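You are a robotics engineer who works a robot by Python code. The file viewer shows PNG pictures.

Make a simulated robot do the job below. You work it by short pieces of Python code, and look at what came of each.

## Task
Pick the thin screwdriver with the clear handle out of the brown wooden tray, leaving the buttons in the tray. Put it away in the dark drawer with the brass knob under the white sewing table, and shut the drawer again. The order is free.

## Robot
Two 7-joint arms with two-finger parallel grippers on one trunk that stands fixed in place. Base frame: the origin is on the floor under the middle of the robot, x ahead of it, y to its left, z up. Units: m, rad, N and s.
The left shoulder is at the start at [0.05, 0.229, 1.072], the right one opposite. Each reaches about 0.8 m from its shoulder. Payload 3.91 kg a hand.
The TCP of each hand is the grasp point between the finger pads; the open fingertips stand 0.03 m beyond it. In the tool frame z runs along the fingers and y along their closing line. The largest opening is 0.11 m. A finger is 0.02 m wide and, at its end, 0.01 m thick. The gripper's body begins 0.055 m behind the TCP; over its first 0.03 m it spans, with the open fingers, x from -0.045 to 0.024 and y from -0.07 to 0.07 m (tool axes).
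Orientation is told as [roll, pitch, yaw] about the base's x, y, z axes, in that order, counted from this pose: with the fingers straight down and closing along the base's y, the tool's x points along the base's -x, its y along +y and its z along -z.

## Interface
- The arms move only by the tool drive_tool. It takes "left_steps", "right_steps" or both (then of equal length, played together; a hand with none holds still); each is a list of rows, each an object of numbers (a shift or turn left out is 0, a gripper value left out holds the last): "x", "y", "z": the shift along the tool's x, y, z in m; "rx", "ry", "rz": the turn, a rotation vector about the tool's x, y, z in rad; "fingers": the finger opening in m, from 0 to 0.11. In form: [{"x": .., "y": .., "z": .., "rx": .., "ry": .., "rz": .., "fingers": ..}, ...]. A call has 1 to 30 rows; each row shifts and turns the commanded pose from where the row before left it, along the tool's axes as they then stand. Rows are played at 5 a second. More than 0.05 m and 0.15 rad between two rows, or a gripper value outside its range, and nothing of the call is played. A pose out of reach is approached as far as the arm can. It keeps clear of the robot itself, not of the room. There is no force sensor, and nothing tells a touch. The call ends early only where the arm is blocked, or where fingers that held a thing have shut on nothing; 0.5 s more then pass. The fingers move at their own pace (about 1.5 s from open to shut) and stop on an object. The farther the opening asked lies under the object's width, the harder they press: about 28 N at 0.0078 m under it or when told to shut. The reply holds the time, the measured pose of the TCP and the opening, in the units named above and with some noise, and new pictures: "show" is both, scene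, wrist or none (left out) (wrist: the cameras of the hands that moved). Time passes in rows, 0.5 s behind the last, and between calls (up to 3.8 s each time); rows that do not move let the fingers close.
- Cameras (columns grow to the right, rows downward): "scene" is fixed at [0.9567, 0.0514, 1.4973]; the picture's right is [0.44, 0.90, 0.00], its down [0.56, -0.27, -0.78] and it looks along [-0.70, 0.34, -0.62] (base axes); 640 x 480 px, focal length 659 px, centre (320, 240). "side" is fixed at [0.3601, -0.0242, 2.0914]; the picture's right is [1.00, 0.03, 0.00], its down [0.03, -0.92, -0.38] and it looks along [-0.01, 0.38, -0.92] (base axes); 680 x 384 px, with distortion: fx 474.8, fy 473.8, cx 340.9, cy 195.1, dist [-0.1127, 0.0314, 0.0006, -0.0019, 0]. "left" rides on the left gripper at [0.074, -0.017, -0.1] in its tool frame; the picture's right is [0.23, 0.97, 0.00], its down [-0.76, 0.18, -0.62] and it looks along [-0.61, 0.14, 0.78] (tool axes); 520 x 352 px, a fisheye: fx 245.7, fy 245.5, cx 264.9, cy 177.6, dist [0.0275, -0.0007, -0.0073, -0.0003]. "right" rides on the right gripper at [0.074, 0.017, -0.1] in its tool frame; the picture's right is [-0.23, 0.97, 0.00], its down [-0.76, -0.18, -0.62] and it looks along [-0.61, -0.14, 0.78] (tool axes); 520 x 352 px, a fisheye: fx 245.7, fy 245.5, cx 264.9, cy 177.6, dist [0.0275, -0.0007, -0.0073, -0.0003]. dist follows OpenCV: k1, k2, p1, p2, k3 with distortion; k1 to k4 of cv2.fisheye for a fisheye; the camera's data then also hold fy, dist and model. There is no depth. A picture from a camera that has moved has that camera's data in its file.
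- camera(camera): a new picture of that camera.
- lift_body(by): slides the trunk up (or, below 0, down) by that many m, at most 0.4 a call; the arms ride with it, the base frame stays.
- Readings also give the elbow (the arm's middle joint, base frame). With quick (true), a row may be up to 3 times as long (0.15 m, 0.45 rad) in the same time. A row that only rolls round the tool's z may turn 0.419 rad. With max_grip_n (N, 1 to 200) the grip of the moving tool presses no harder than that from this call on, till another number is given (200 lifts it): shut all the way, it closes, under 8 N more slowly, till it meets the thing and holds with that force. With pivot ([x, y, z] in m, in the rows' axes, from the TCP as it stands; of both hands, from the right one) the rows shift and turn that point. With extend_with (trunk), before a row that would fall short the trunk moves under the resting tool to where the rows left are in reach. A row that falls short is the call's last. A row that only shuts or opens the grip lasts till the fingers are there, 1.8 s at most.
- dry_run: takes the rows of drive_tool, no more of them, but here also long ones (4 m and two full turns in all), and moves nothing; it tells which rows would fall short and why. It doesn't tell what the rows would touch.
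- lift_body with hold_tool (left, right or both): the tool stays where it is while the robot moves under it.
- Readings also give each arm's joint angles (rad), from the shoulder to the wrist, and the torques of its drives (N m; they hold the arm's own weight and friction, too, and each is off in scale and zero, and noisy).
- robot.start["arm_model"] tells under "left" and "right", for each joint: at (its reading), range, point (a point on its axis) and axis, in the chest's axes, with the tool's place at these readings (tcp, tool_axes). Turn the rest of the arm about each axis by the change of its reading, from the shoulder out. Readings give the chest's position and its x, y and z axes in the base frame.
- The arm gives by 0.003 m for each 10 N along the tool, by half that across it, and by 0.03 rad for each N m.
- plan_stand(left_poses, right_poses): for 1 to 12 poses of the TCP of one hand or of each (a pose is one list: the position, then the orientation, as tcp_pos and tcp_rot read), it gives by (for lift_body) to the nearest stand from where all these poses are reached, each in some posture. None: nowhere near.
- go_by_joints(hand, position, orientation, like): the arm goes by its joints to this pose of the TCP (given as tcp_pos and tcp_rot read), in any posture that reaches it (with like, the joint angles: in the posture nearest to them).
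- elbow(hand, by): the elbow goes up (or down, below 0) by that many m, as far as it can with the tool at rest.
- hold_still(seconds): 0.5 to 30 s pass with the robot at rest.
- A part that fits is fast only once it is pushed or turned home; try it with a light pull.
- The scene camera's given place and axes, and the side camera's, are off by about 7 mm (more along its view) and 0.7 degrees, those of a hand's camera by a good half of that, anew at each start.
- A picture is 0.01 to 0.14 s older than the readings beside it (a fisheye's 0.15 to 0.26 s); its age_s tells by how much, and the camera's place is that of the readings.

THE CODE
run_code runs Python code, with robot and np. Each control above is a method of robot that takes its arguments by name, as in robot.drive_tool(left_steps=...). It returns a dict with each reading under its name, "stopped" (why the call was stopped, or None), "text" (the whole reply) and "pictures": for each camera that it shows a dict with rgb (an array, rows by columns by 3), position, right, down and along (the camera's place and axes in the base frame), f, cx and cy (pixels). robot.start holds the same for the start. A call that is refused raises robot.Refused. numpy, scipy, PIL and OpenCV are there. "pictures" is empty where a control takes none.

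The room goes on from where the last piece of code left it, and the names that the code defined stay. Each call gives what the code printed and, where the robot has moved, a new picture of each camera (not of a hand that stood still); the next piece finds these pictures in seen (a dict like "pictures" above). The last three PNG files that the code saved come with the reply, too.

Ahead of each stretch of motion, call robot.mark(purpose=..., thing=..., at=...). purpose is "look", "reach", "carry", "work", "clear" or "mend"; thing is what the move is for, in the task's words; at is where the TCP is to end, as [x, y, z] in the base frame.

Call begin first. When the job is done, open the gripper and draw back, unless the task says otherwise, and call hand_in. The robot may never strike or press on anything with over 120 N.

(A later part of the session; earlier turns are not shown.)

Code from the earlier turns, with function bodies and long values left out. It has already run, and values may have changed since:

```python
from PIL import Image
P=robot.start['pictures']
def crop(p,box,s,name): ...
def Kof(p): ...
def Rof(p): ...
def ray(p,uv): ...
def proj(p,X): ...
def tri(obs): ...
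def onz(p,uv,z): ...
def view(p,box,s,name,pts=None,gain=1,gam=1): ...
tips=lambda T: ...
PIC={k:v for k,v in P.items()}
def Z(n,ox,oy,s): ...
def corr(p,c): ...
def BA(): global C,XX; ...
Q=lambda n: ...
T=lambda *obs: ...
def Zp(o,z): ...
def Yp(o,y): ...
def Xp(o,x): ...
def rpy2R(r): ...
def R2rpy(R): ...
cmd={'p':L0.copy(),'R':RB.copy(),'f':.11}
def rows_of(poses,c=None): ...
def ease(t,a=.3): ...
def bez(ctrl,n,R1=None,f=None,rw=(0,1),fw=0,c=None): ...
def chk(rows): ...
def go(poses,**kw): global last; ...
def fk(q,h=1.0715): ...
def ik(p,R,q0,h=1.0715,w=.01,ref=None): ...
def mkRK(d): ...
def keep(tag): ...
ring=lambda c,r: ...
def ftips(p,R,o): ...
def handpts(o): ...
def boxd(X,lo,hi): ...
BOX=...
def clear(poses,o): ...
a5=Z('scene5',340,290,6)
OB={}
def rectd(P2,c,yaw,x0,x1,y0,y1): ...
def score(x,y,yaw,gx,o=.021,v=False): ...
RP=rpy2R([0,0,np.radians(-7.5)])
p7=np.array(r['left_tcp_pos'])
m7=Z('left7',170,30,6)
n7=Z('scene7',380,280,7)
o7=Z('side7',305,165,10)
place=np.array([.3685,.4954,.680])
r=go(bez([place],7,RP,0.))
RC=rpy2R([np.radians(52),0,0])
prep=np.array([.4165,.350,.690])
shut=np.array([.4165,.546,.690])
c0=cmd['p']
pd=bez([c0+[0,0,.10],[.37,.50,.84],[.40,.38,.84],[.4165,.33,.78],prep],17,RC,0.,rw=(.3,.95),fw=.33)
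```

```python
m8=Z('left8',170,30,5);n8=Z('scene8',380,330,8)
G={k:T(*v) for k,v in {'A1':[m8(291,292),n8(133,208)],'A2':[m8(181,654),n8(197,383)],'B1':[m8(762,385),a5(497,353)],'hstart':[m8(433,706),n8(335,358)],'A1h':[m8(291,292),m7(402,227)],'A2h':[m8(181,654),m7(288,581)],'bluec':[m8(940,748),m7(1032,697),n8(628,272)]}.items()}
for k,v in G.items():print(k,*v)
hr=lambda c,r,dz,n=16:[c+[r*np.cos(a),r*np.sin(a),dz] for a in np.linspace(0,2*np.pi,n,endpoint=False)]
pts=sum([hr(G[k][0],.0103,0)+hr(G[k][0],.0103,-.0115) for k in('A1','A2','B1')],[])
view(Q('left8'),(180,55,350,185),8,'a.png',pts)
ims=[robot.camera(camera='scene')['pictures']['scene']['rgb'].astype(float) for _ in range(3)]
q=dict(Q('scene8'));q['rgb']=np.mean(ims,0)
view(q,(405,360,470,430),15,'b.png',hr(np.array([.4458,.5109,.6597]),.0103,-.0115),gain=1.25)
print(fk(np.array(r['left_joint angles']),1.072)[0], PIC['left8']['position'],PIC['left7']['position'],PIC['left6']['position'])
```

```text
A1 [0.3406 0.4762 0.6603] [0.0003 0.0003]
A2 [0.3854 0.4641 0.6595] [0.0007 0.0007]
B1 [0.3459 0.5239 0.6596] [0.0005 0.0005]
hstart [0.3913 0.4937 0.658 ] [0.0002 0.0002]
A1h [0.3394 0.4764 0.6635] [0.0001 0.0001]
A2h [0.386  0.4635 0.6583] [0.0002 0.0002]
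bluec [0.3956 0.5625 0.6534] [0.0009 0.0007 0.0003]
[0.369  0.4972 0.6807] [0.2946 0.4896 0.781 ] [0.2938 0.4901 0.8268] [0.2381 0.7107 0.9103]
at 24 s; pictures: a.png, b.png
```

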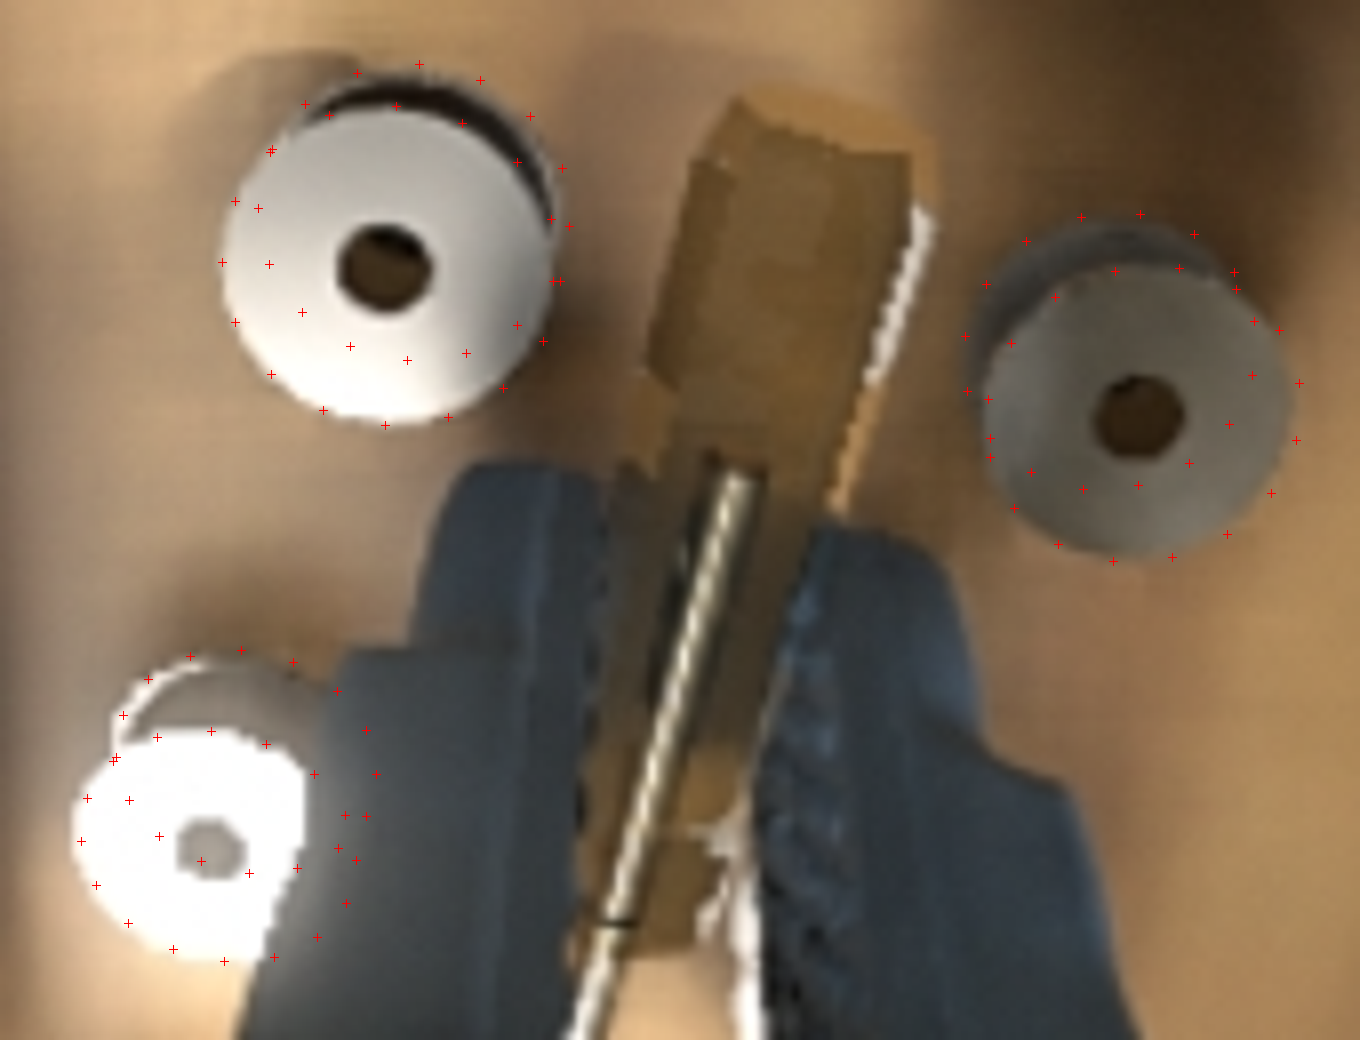

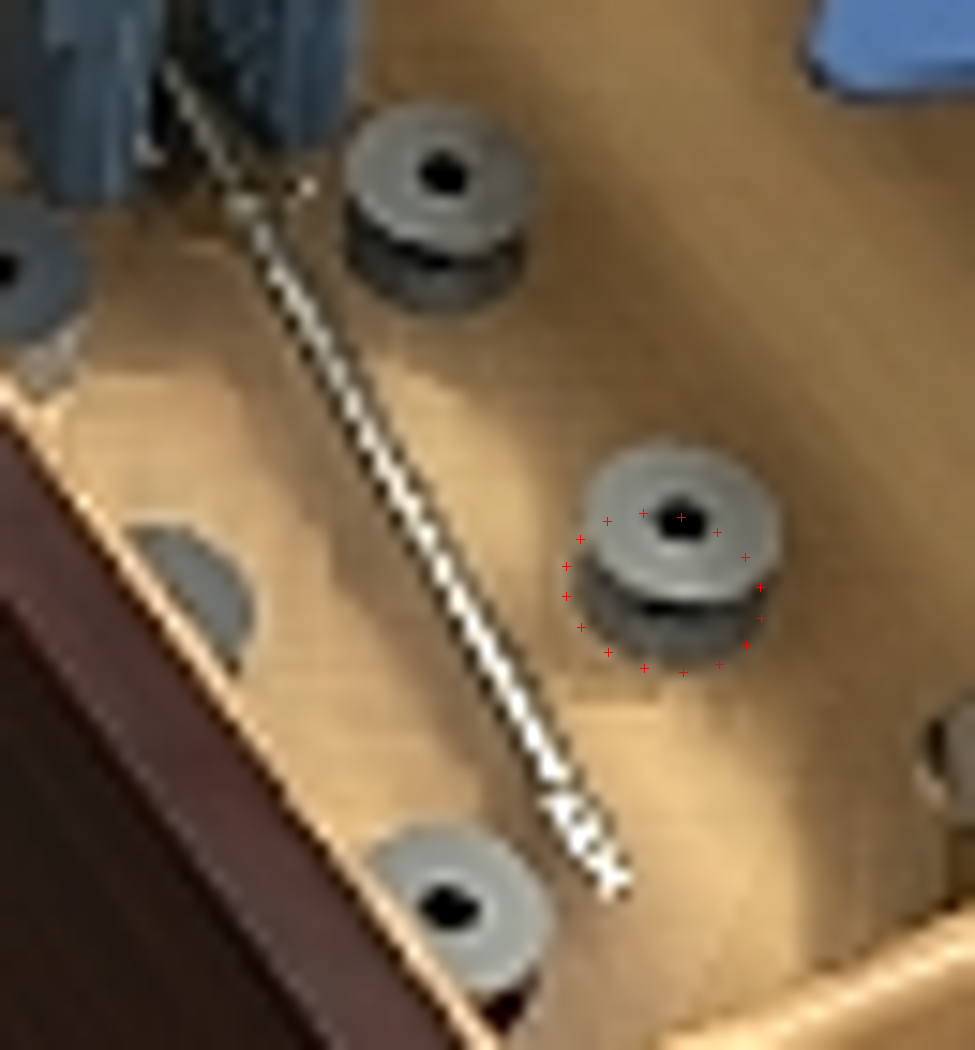

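```python
g=cmd['p']+[0,-.0008,-.0018]
robot.mark(purpose='carry',thing='thin screwdriver with the clear handle',at=g.round(4).tolist())
r=go([(g,RP,None),(g,RP,.021)])
if r['left_opening']>.018:
    c0=cmd['p'];prep=np.array([.4165,.348,.690])
    pd=bez([c0+[0,0,.10],[.37,.50,.84],[.40,.38,.84],[.4165,.33,.78],prep],17,RC,0.,rw=(.3,.95),fw=.33);chk(rows_of(pd))
    robot.mark(purpose='reach',thing='brass knob of the dark drawer',at=prep.tolist())
    r=go(pd)
```

```text
stopped None t 24.8 pos [0.3686, 0.4959, 0.6798] cmd [0.3685 0.4946 0.6782] rot [0.001, 0.0, -0.13] [ 0.      0.     -0.1309] open 0.0206
q [1.108, 1.379, -1.691, 1.559, 1.478, -0.997, 0.082] tau [5.69, 4.62, 2.74, -0.57, -0.12, 0.22, 0.06] elbow [0.1186, 0.5284, 1.036] chest [-0.0008, -0.0009, 1.072]
17 max 0.028553265894002106 0.11846306335622583
stopped None t 28.5 pos [0.4162, 0.3478, 0.69] cmd [0.4165 0.348  0.69  ] rot [0.914, -0.001, -0.002] [0.9076 0.     0.    ] open 0.0
q [1.154, 0.691, -1.873, 1.599, 0.77, -1.861, 1.121] tau [11.08, 2.65, 2.4, 0.89, -0.44, -0.87, 0.01] elbow [0.2774, 0.4121, 0.9639] chest [-0.0005, -0.0005, 1.0721]
at 29 s; pictures: scene, left, side
```

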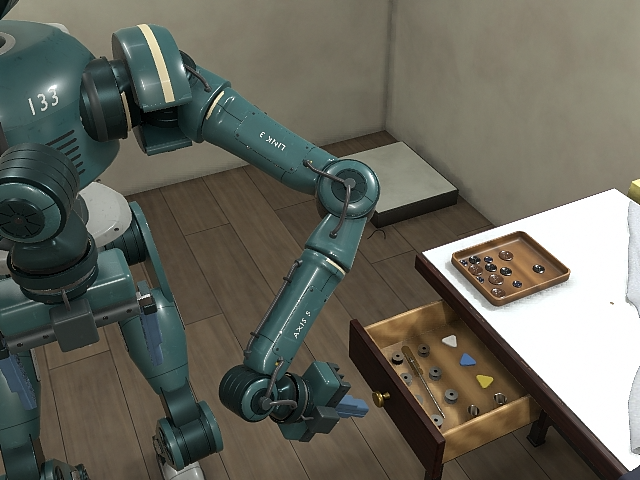

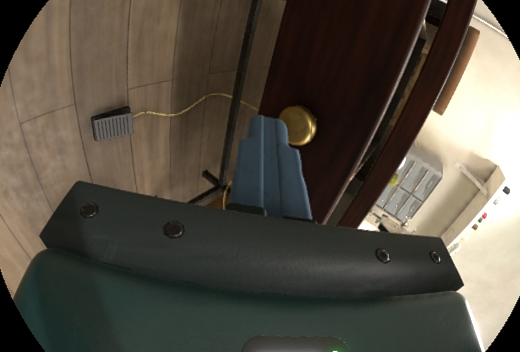

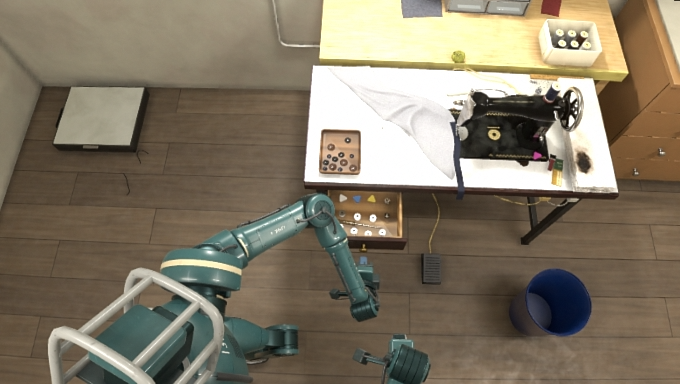

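```python
keep('9');R9=rpy2R(r['left_tcp_rot']);p9=np.array(r['left_tcp_pos'])
view(Q('scene9'),(320,300,520,470),6,'a.png',list(OB.values())+ftips(p9,R9,0),gain=1.6,gam=.8)
view(Q('left9'),(230,90,330,170),11,'b.png',ftips(p9,R9,0)+ring(np.array([.4165,.393,.679]),.010),gain=1.5,gam=.8)
```

```text
at 29 s; pictures: a.png, b.png
```

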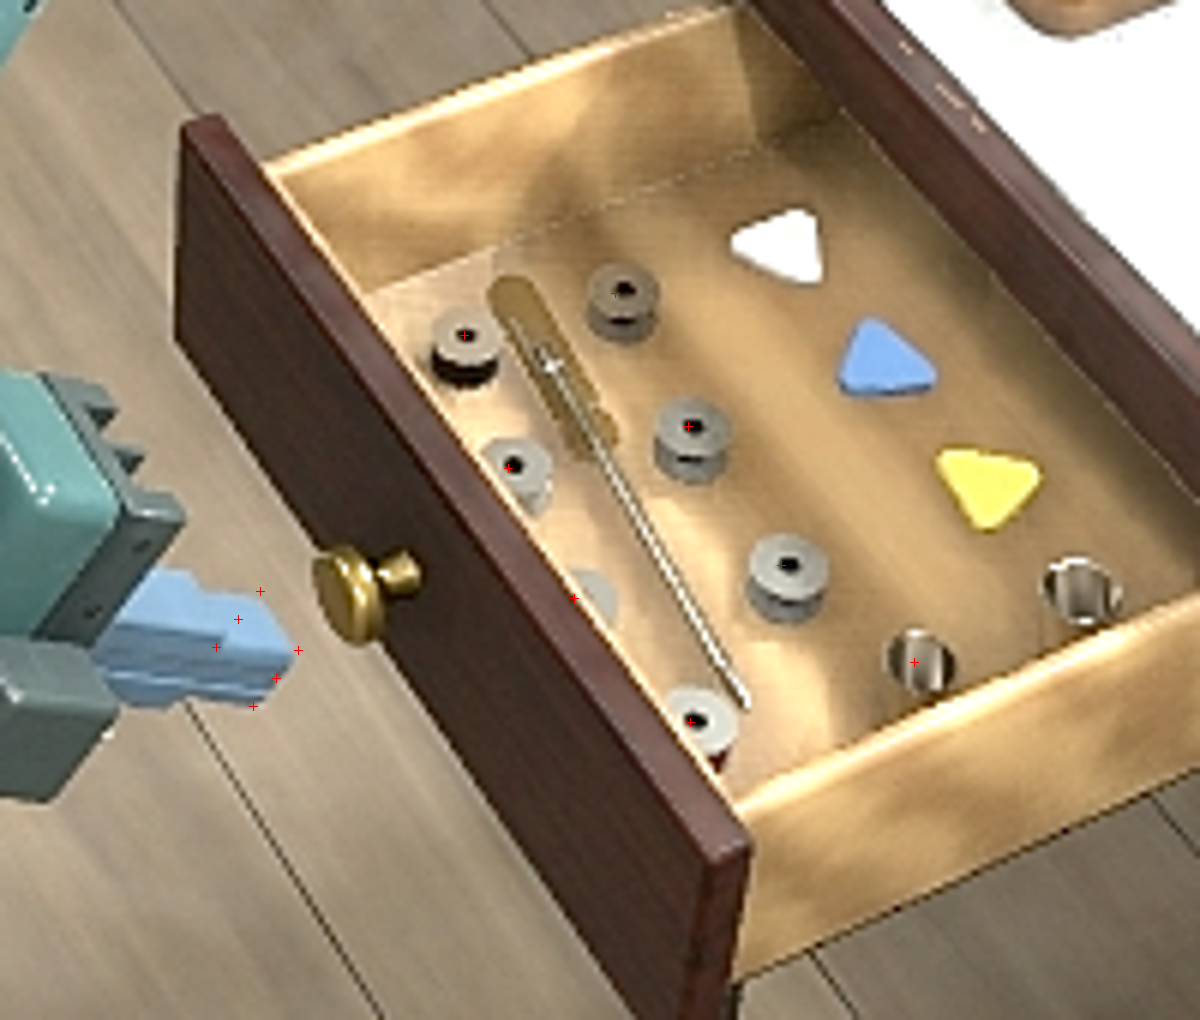

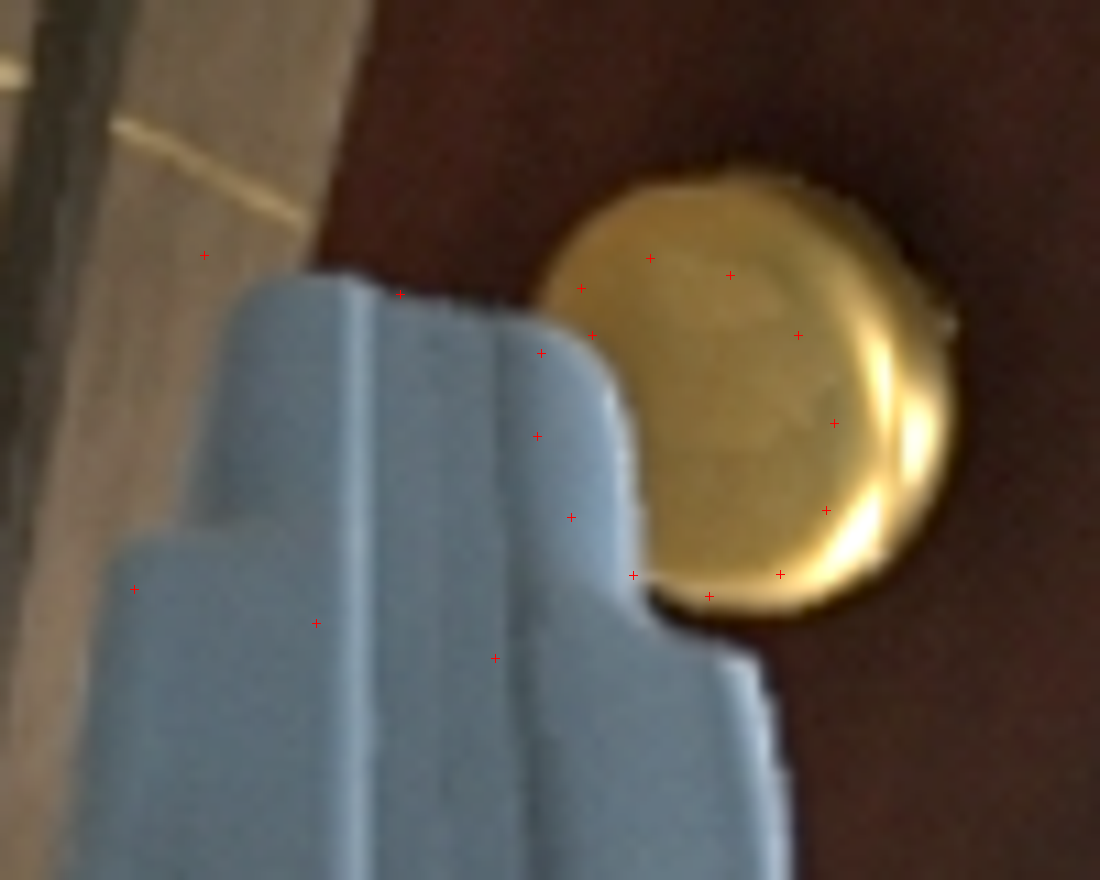

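```python
shut=np.array([.416,.549,.691])
robot.mark(purpose='work',thing='dark drawer with the brass knob',at=shut.tolist())
p=bez([shut],18,RC,None);chk(rows_of(p));r=go(p)
s=robot.camera(camera='scene')['pictures']['scene']
box=(425,290,565,450)
A=[np.array(Image.fromarray((np.clip(x['rgb']/255*2,0,1)**.7*255).astype('uint8')).crop(box).resize((700,800),Image.BICUBIC)) for x in(P['scene'],s)]
Image.fromarray(np.hstack(A)).save('a.png')
def kc(im):
    a=im[345:375,462:492].astype(float);w=np.clip(a[...,1]-a[...,2]-22,0,None);v,u=np.mgrid[:30,:30];return np.array([(w*u).sum(),(w*v).sum()])/w.sum()
print('knob px start/now',kc(P['scene']['rgb']),kc(PIC['scene1']['rgb']),kc(s['rgb']))
```

```text
18 max 0.015952627732435488 1.612200522426427e-16
stopped None t 32.3 pos [0.4171, 0.544, 0.6889] cmd [0.416 0.549 0.691] rot [0.901, 0.0, -0.005] [0.9076 0.     0.    ] open 0.0
q [1.18, 1.052, -1.906, 1.464, 0.648, -1.466, 0.817] tau [9.51, 11.16, 2.04, -2.79, -1.9, -2.05, -0.08] elbow [0.2052, 0.4939, 0.9995] chest [0.0007, -0.0009, 1.0707]
knob px start/now [14.6035 12.0802] [14.6554 12.0038] [15.3652 11.4271]
at 32 s; pictures: scene, left, side, a.png
```

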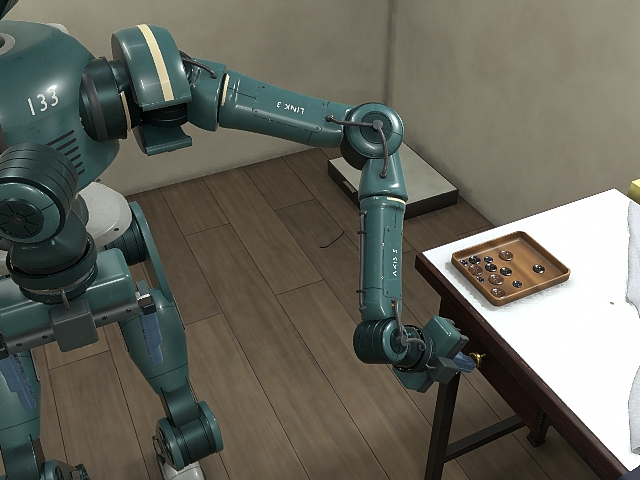

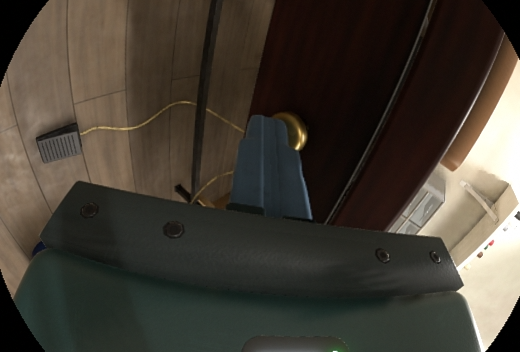

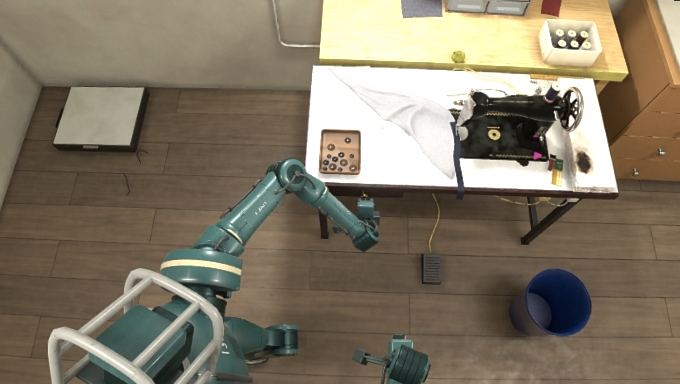

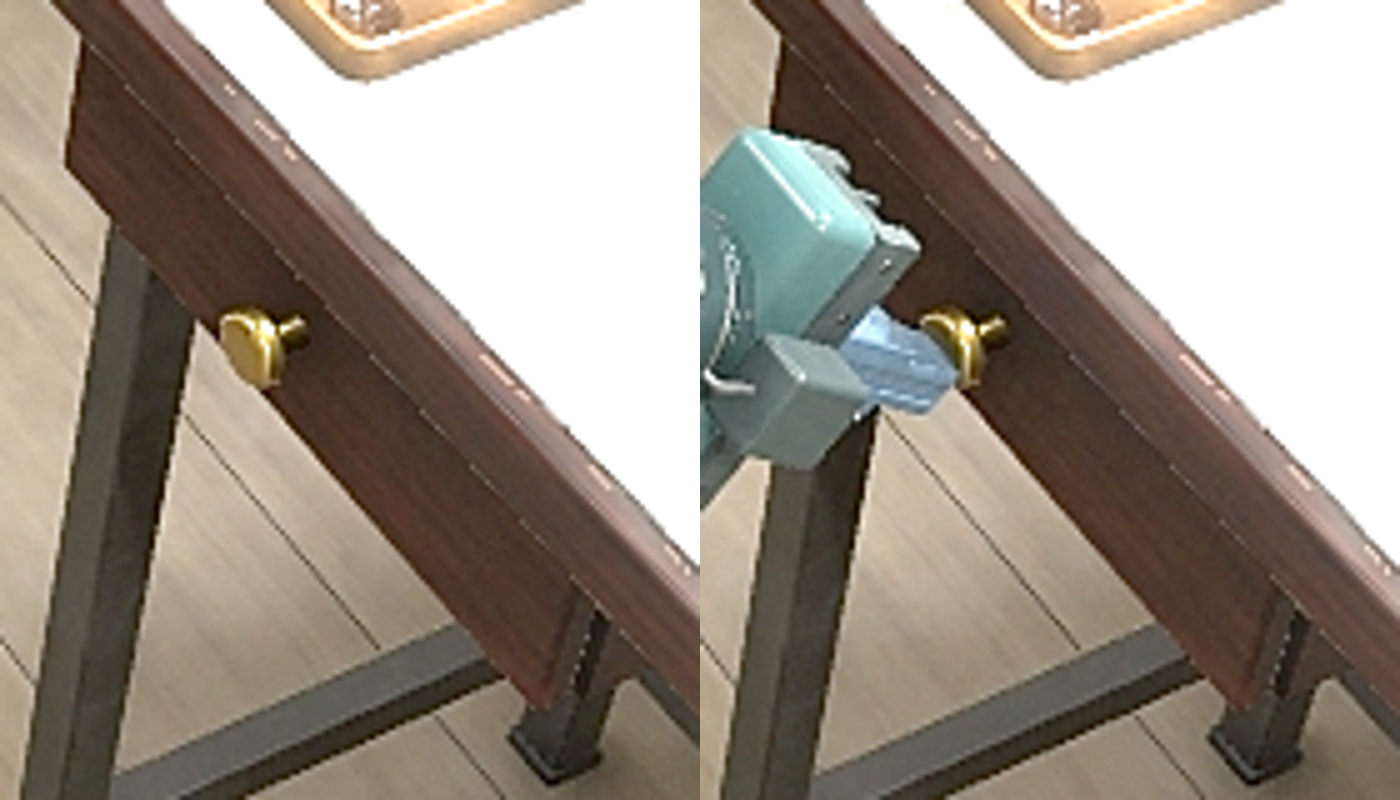

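```python
end=np.array([.41,.42,.80])
robot.mark(purpose='clear',thing='dark drawer with the brass knob',at=end.tolist())
p=bez([cmd['p']+[0,-.08,.015],end],11,rpy2R([np.radians(35),0,0]),.11,rw=(.2,1),fw=.3);chk(rows_of(p));r=go(p)
s=robot.camera(camera='scene')['pictures']['scene']
box=(425,215,585,450)
A=[np.array(Image.fromarray((np.clip(x['rgb']/255*1.3,0,1)**.75*255).astype('uint8')).crop(box).resize((640,940),Image.BICUBIC)) for x in(P['scene'],s)]
Image.fromarray(np.hstack(A)).save('a.png');print(kc(P['scene']['rgb']),kc(s['rgb']))
```

```text
11 max 0.02275097066578485 0.04816655403231111
stopped None t 34.9 pos [0.411, 0.4208, 0.8001] cmd [0.41 0.42 0.8 ] rot [0.611, 0.001, -0.003] [0.6109 0.     0.    ] open 0.1096
q [1.389, 1.14, -1.728, 1.899, 0.969, -1.74, 0.812] tau [8.94, 1.07, 3.36, 0.24, -0.33, -0.55, -0.04] elbow [0.1966, 0.5011, 1.0428] chest [0.0003, -0.0003, 1.0708]
[14.6035 12.0802] [14.6876 12.1437]
at 35 s; pictures: scene, left, side, a.png
```

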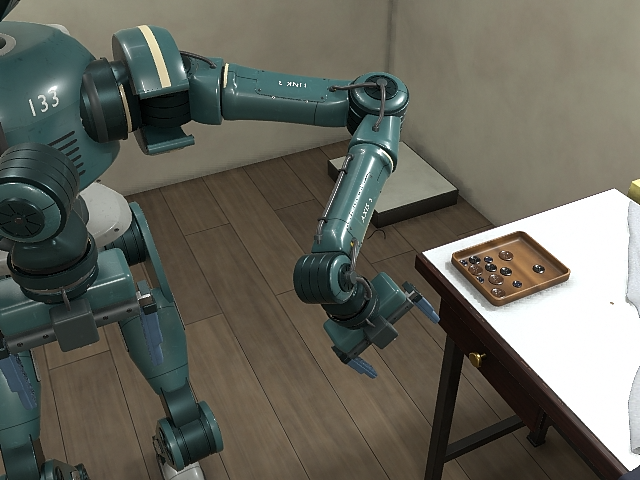

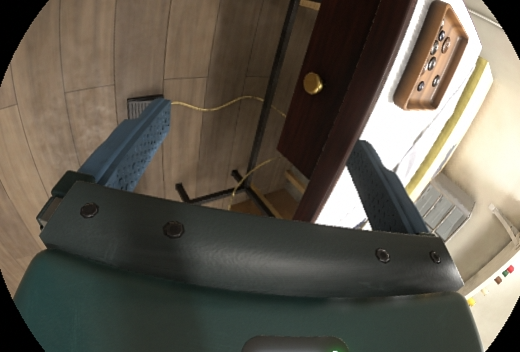

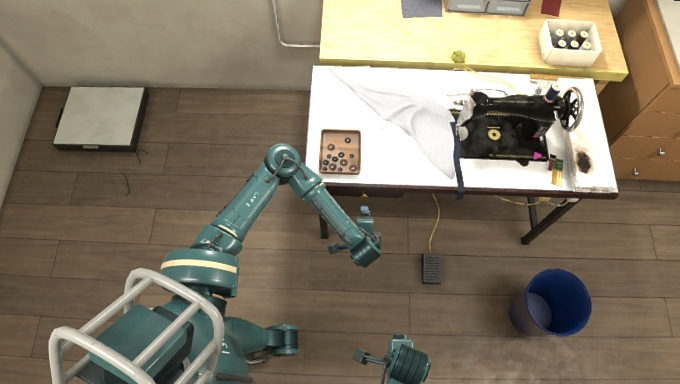

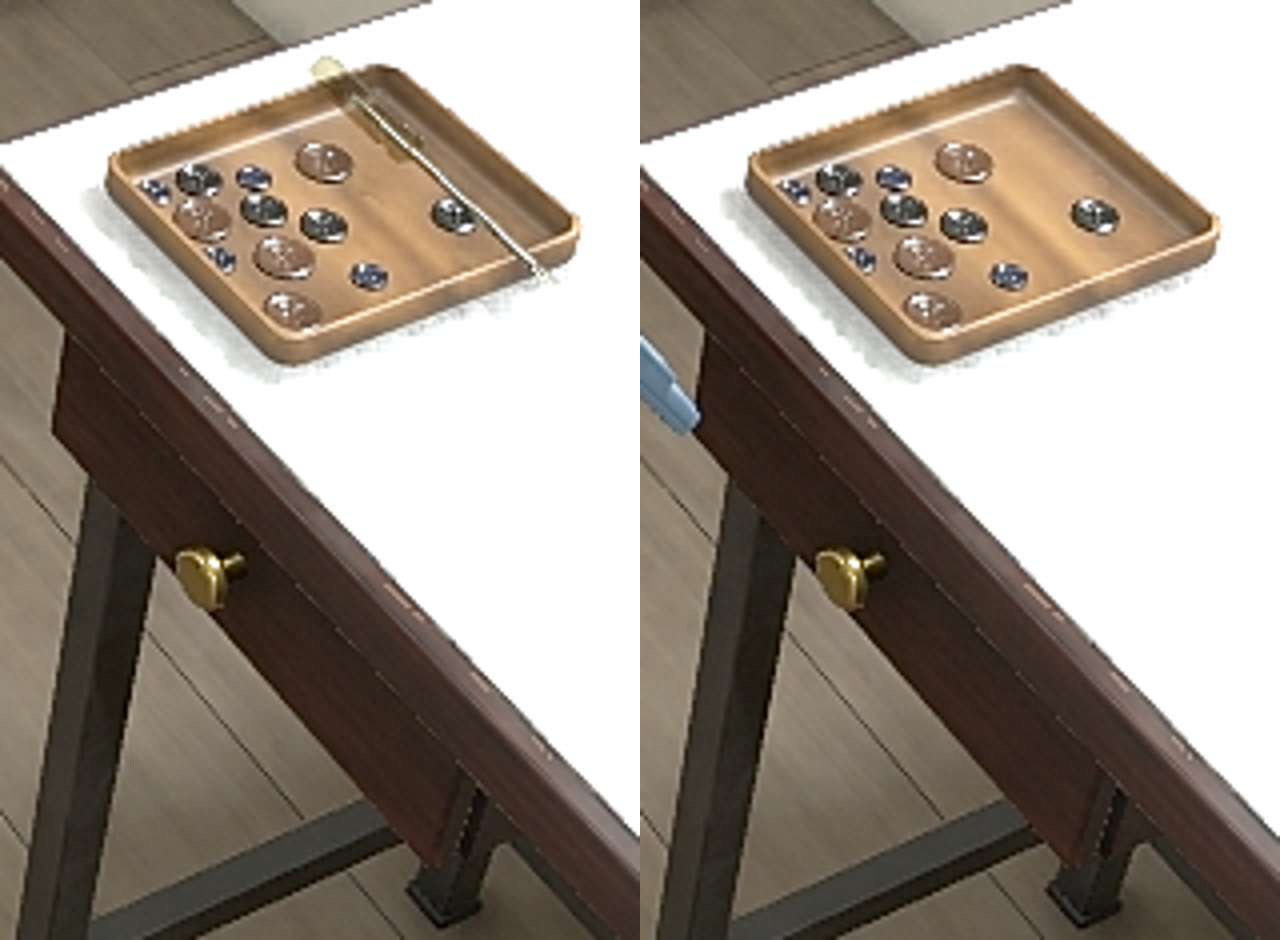

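Request:
hand_in()

```text
Handed in.
```

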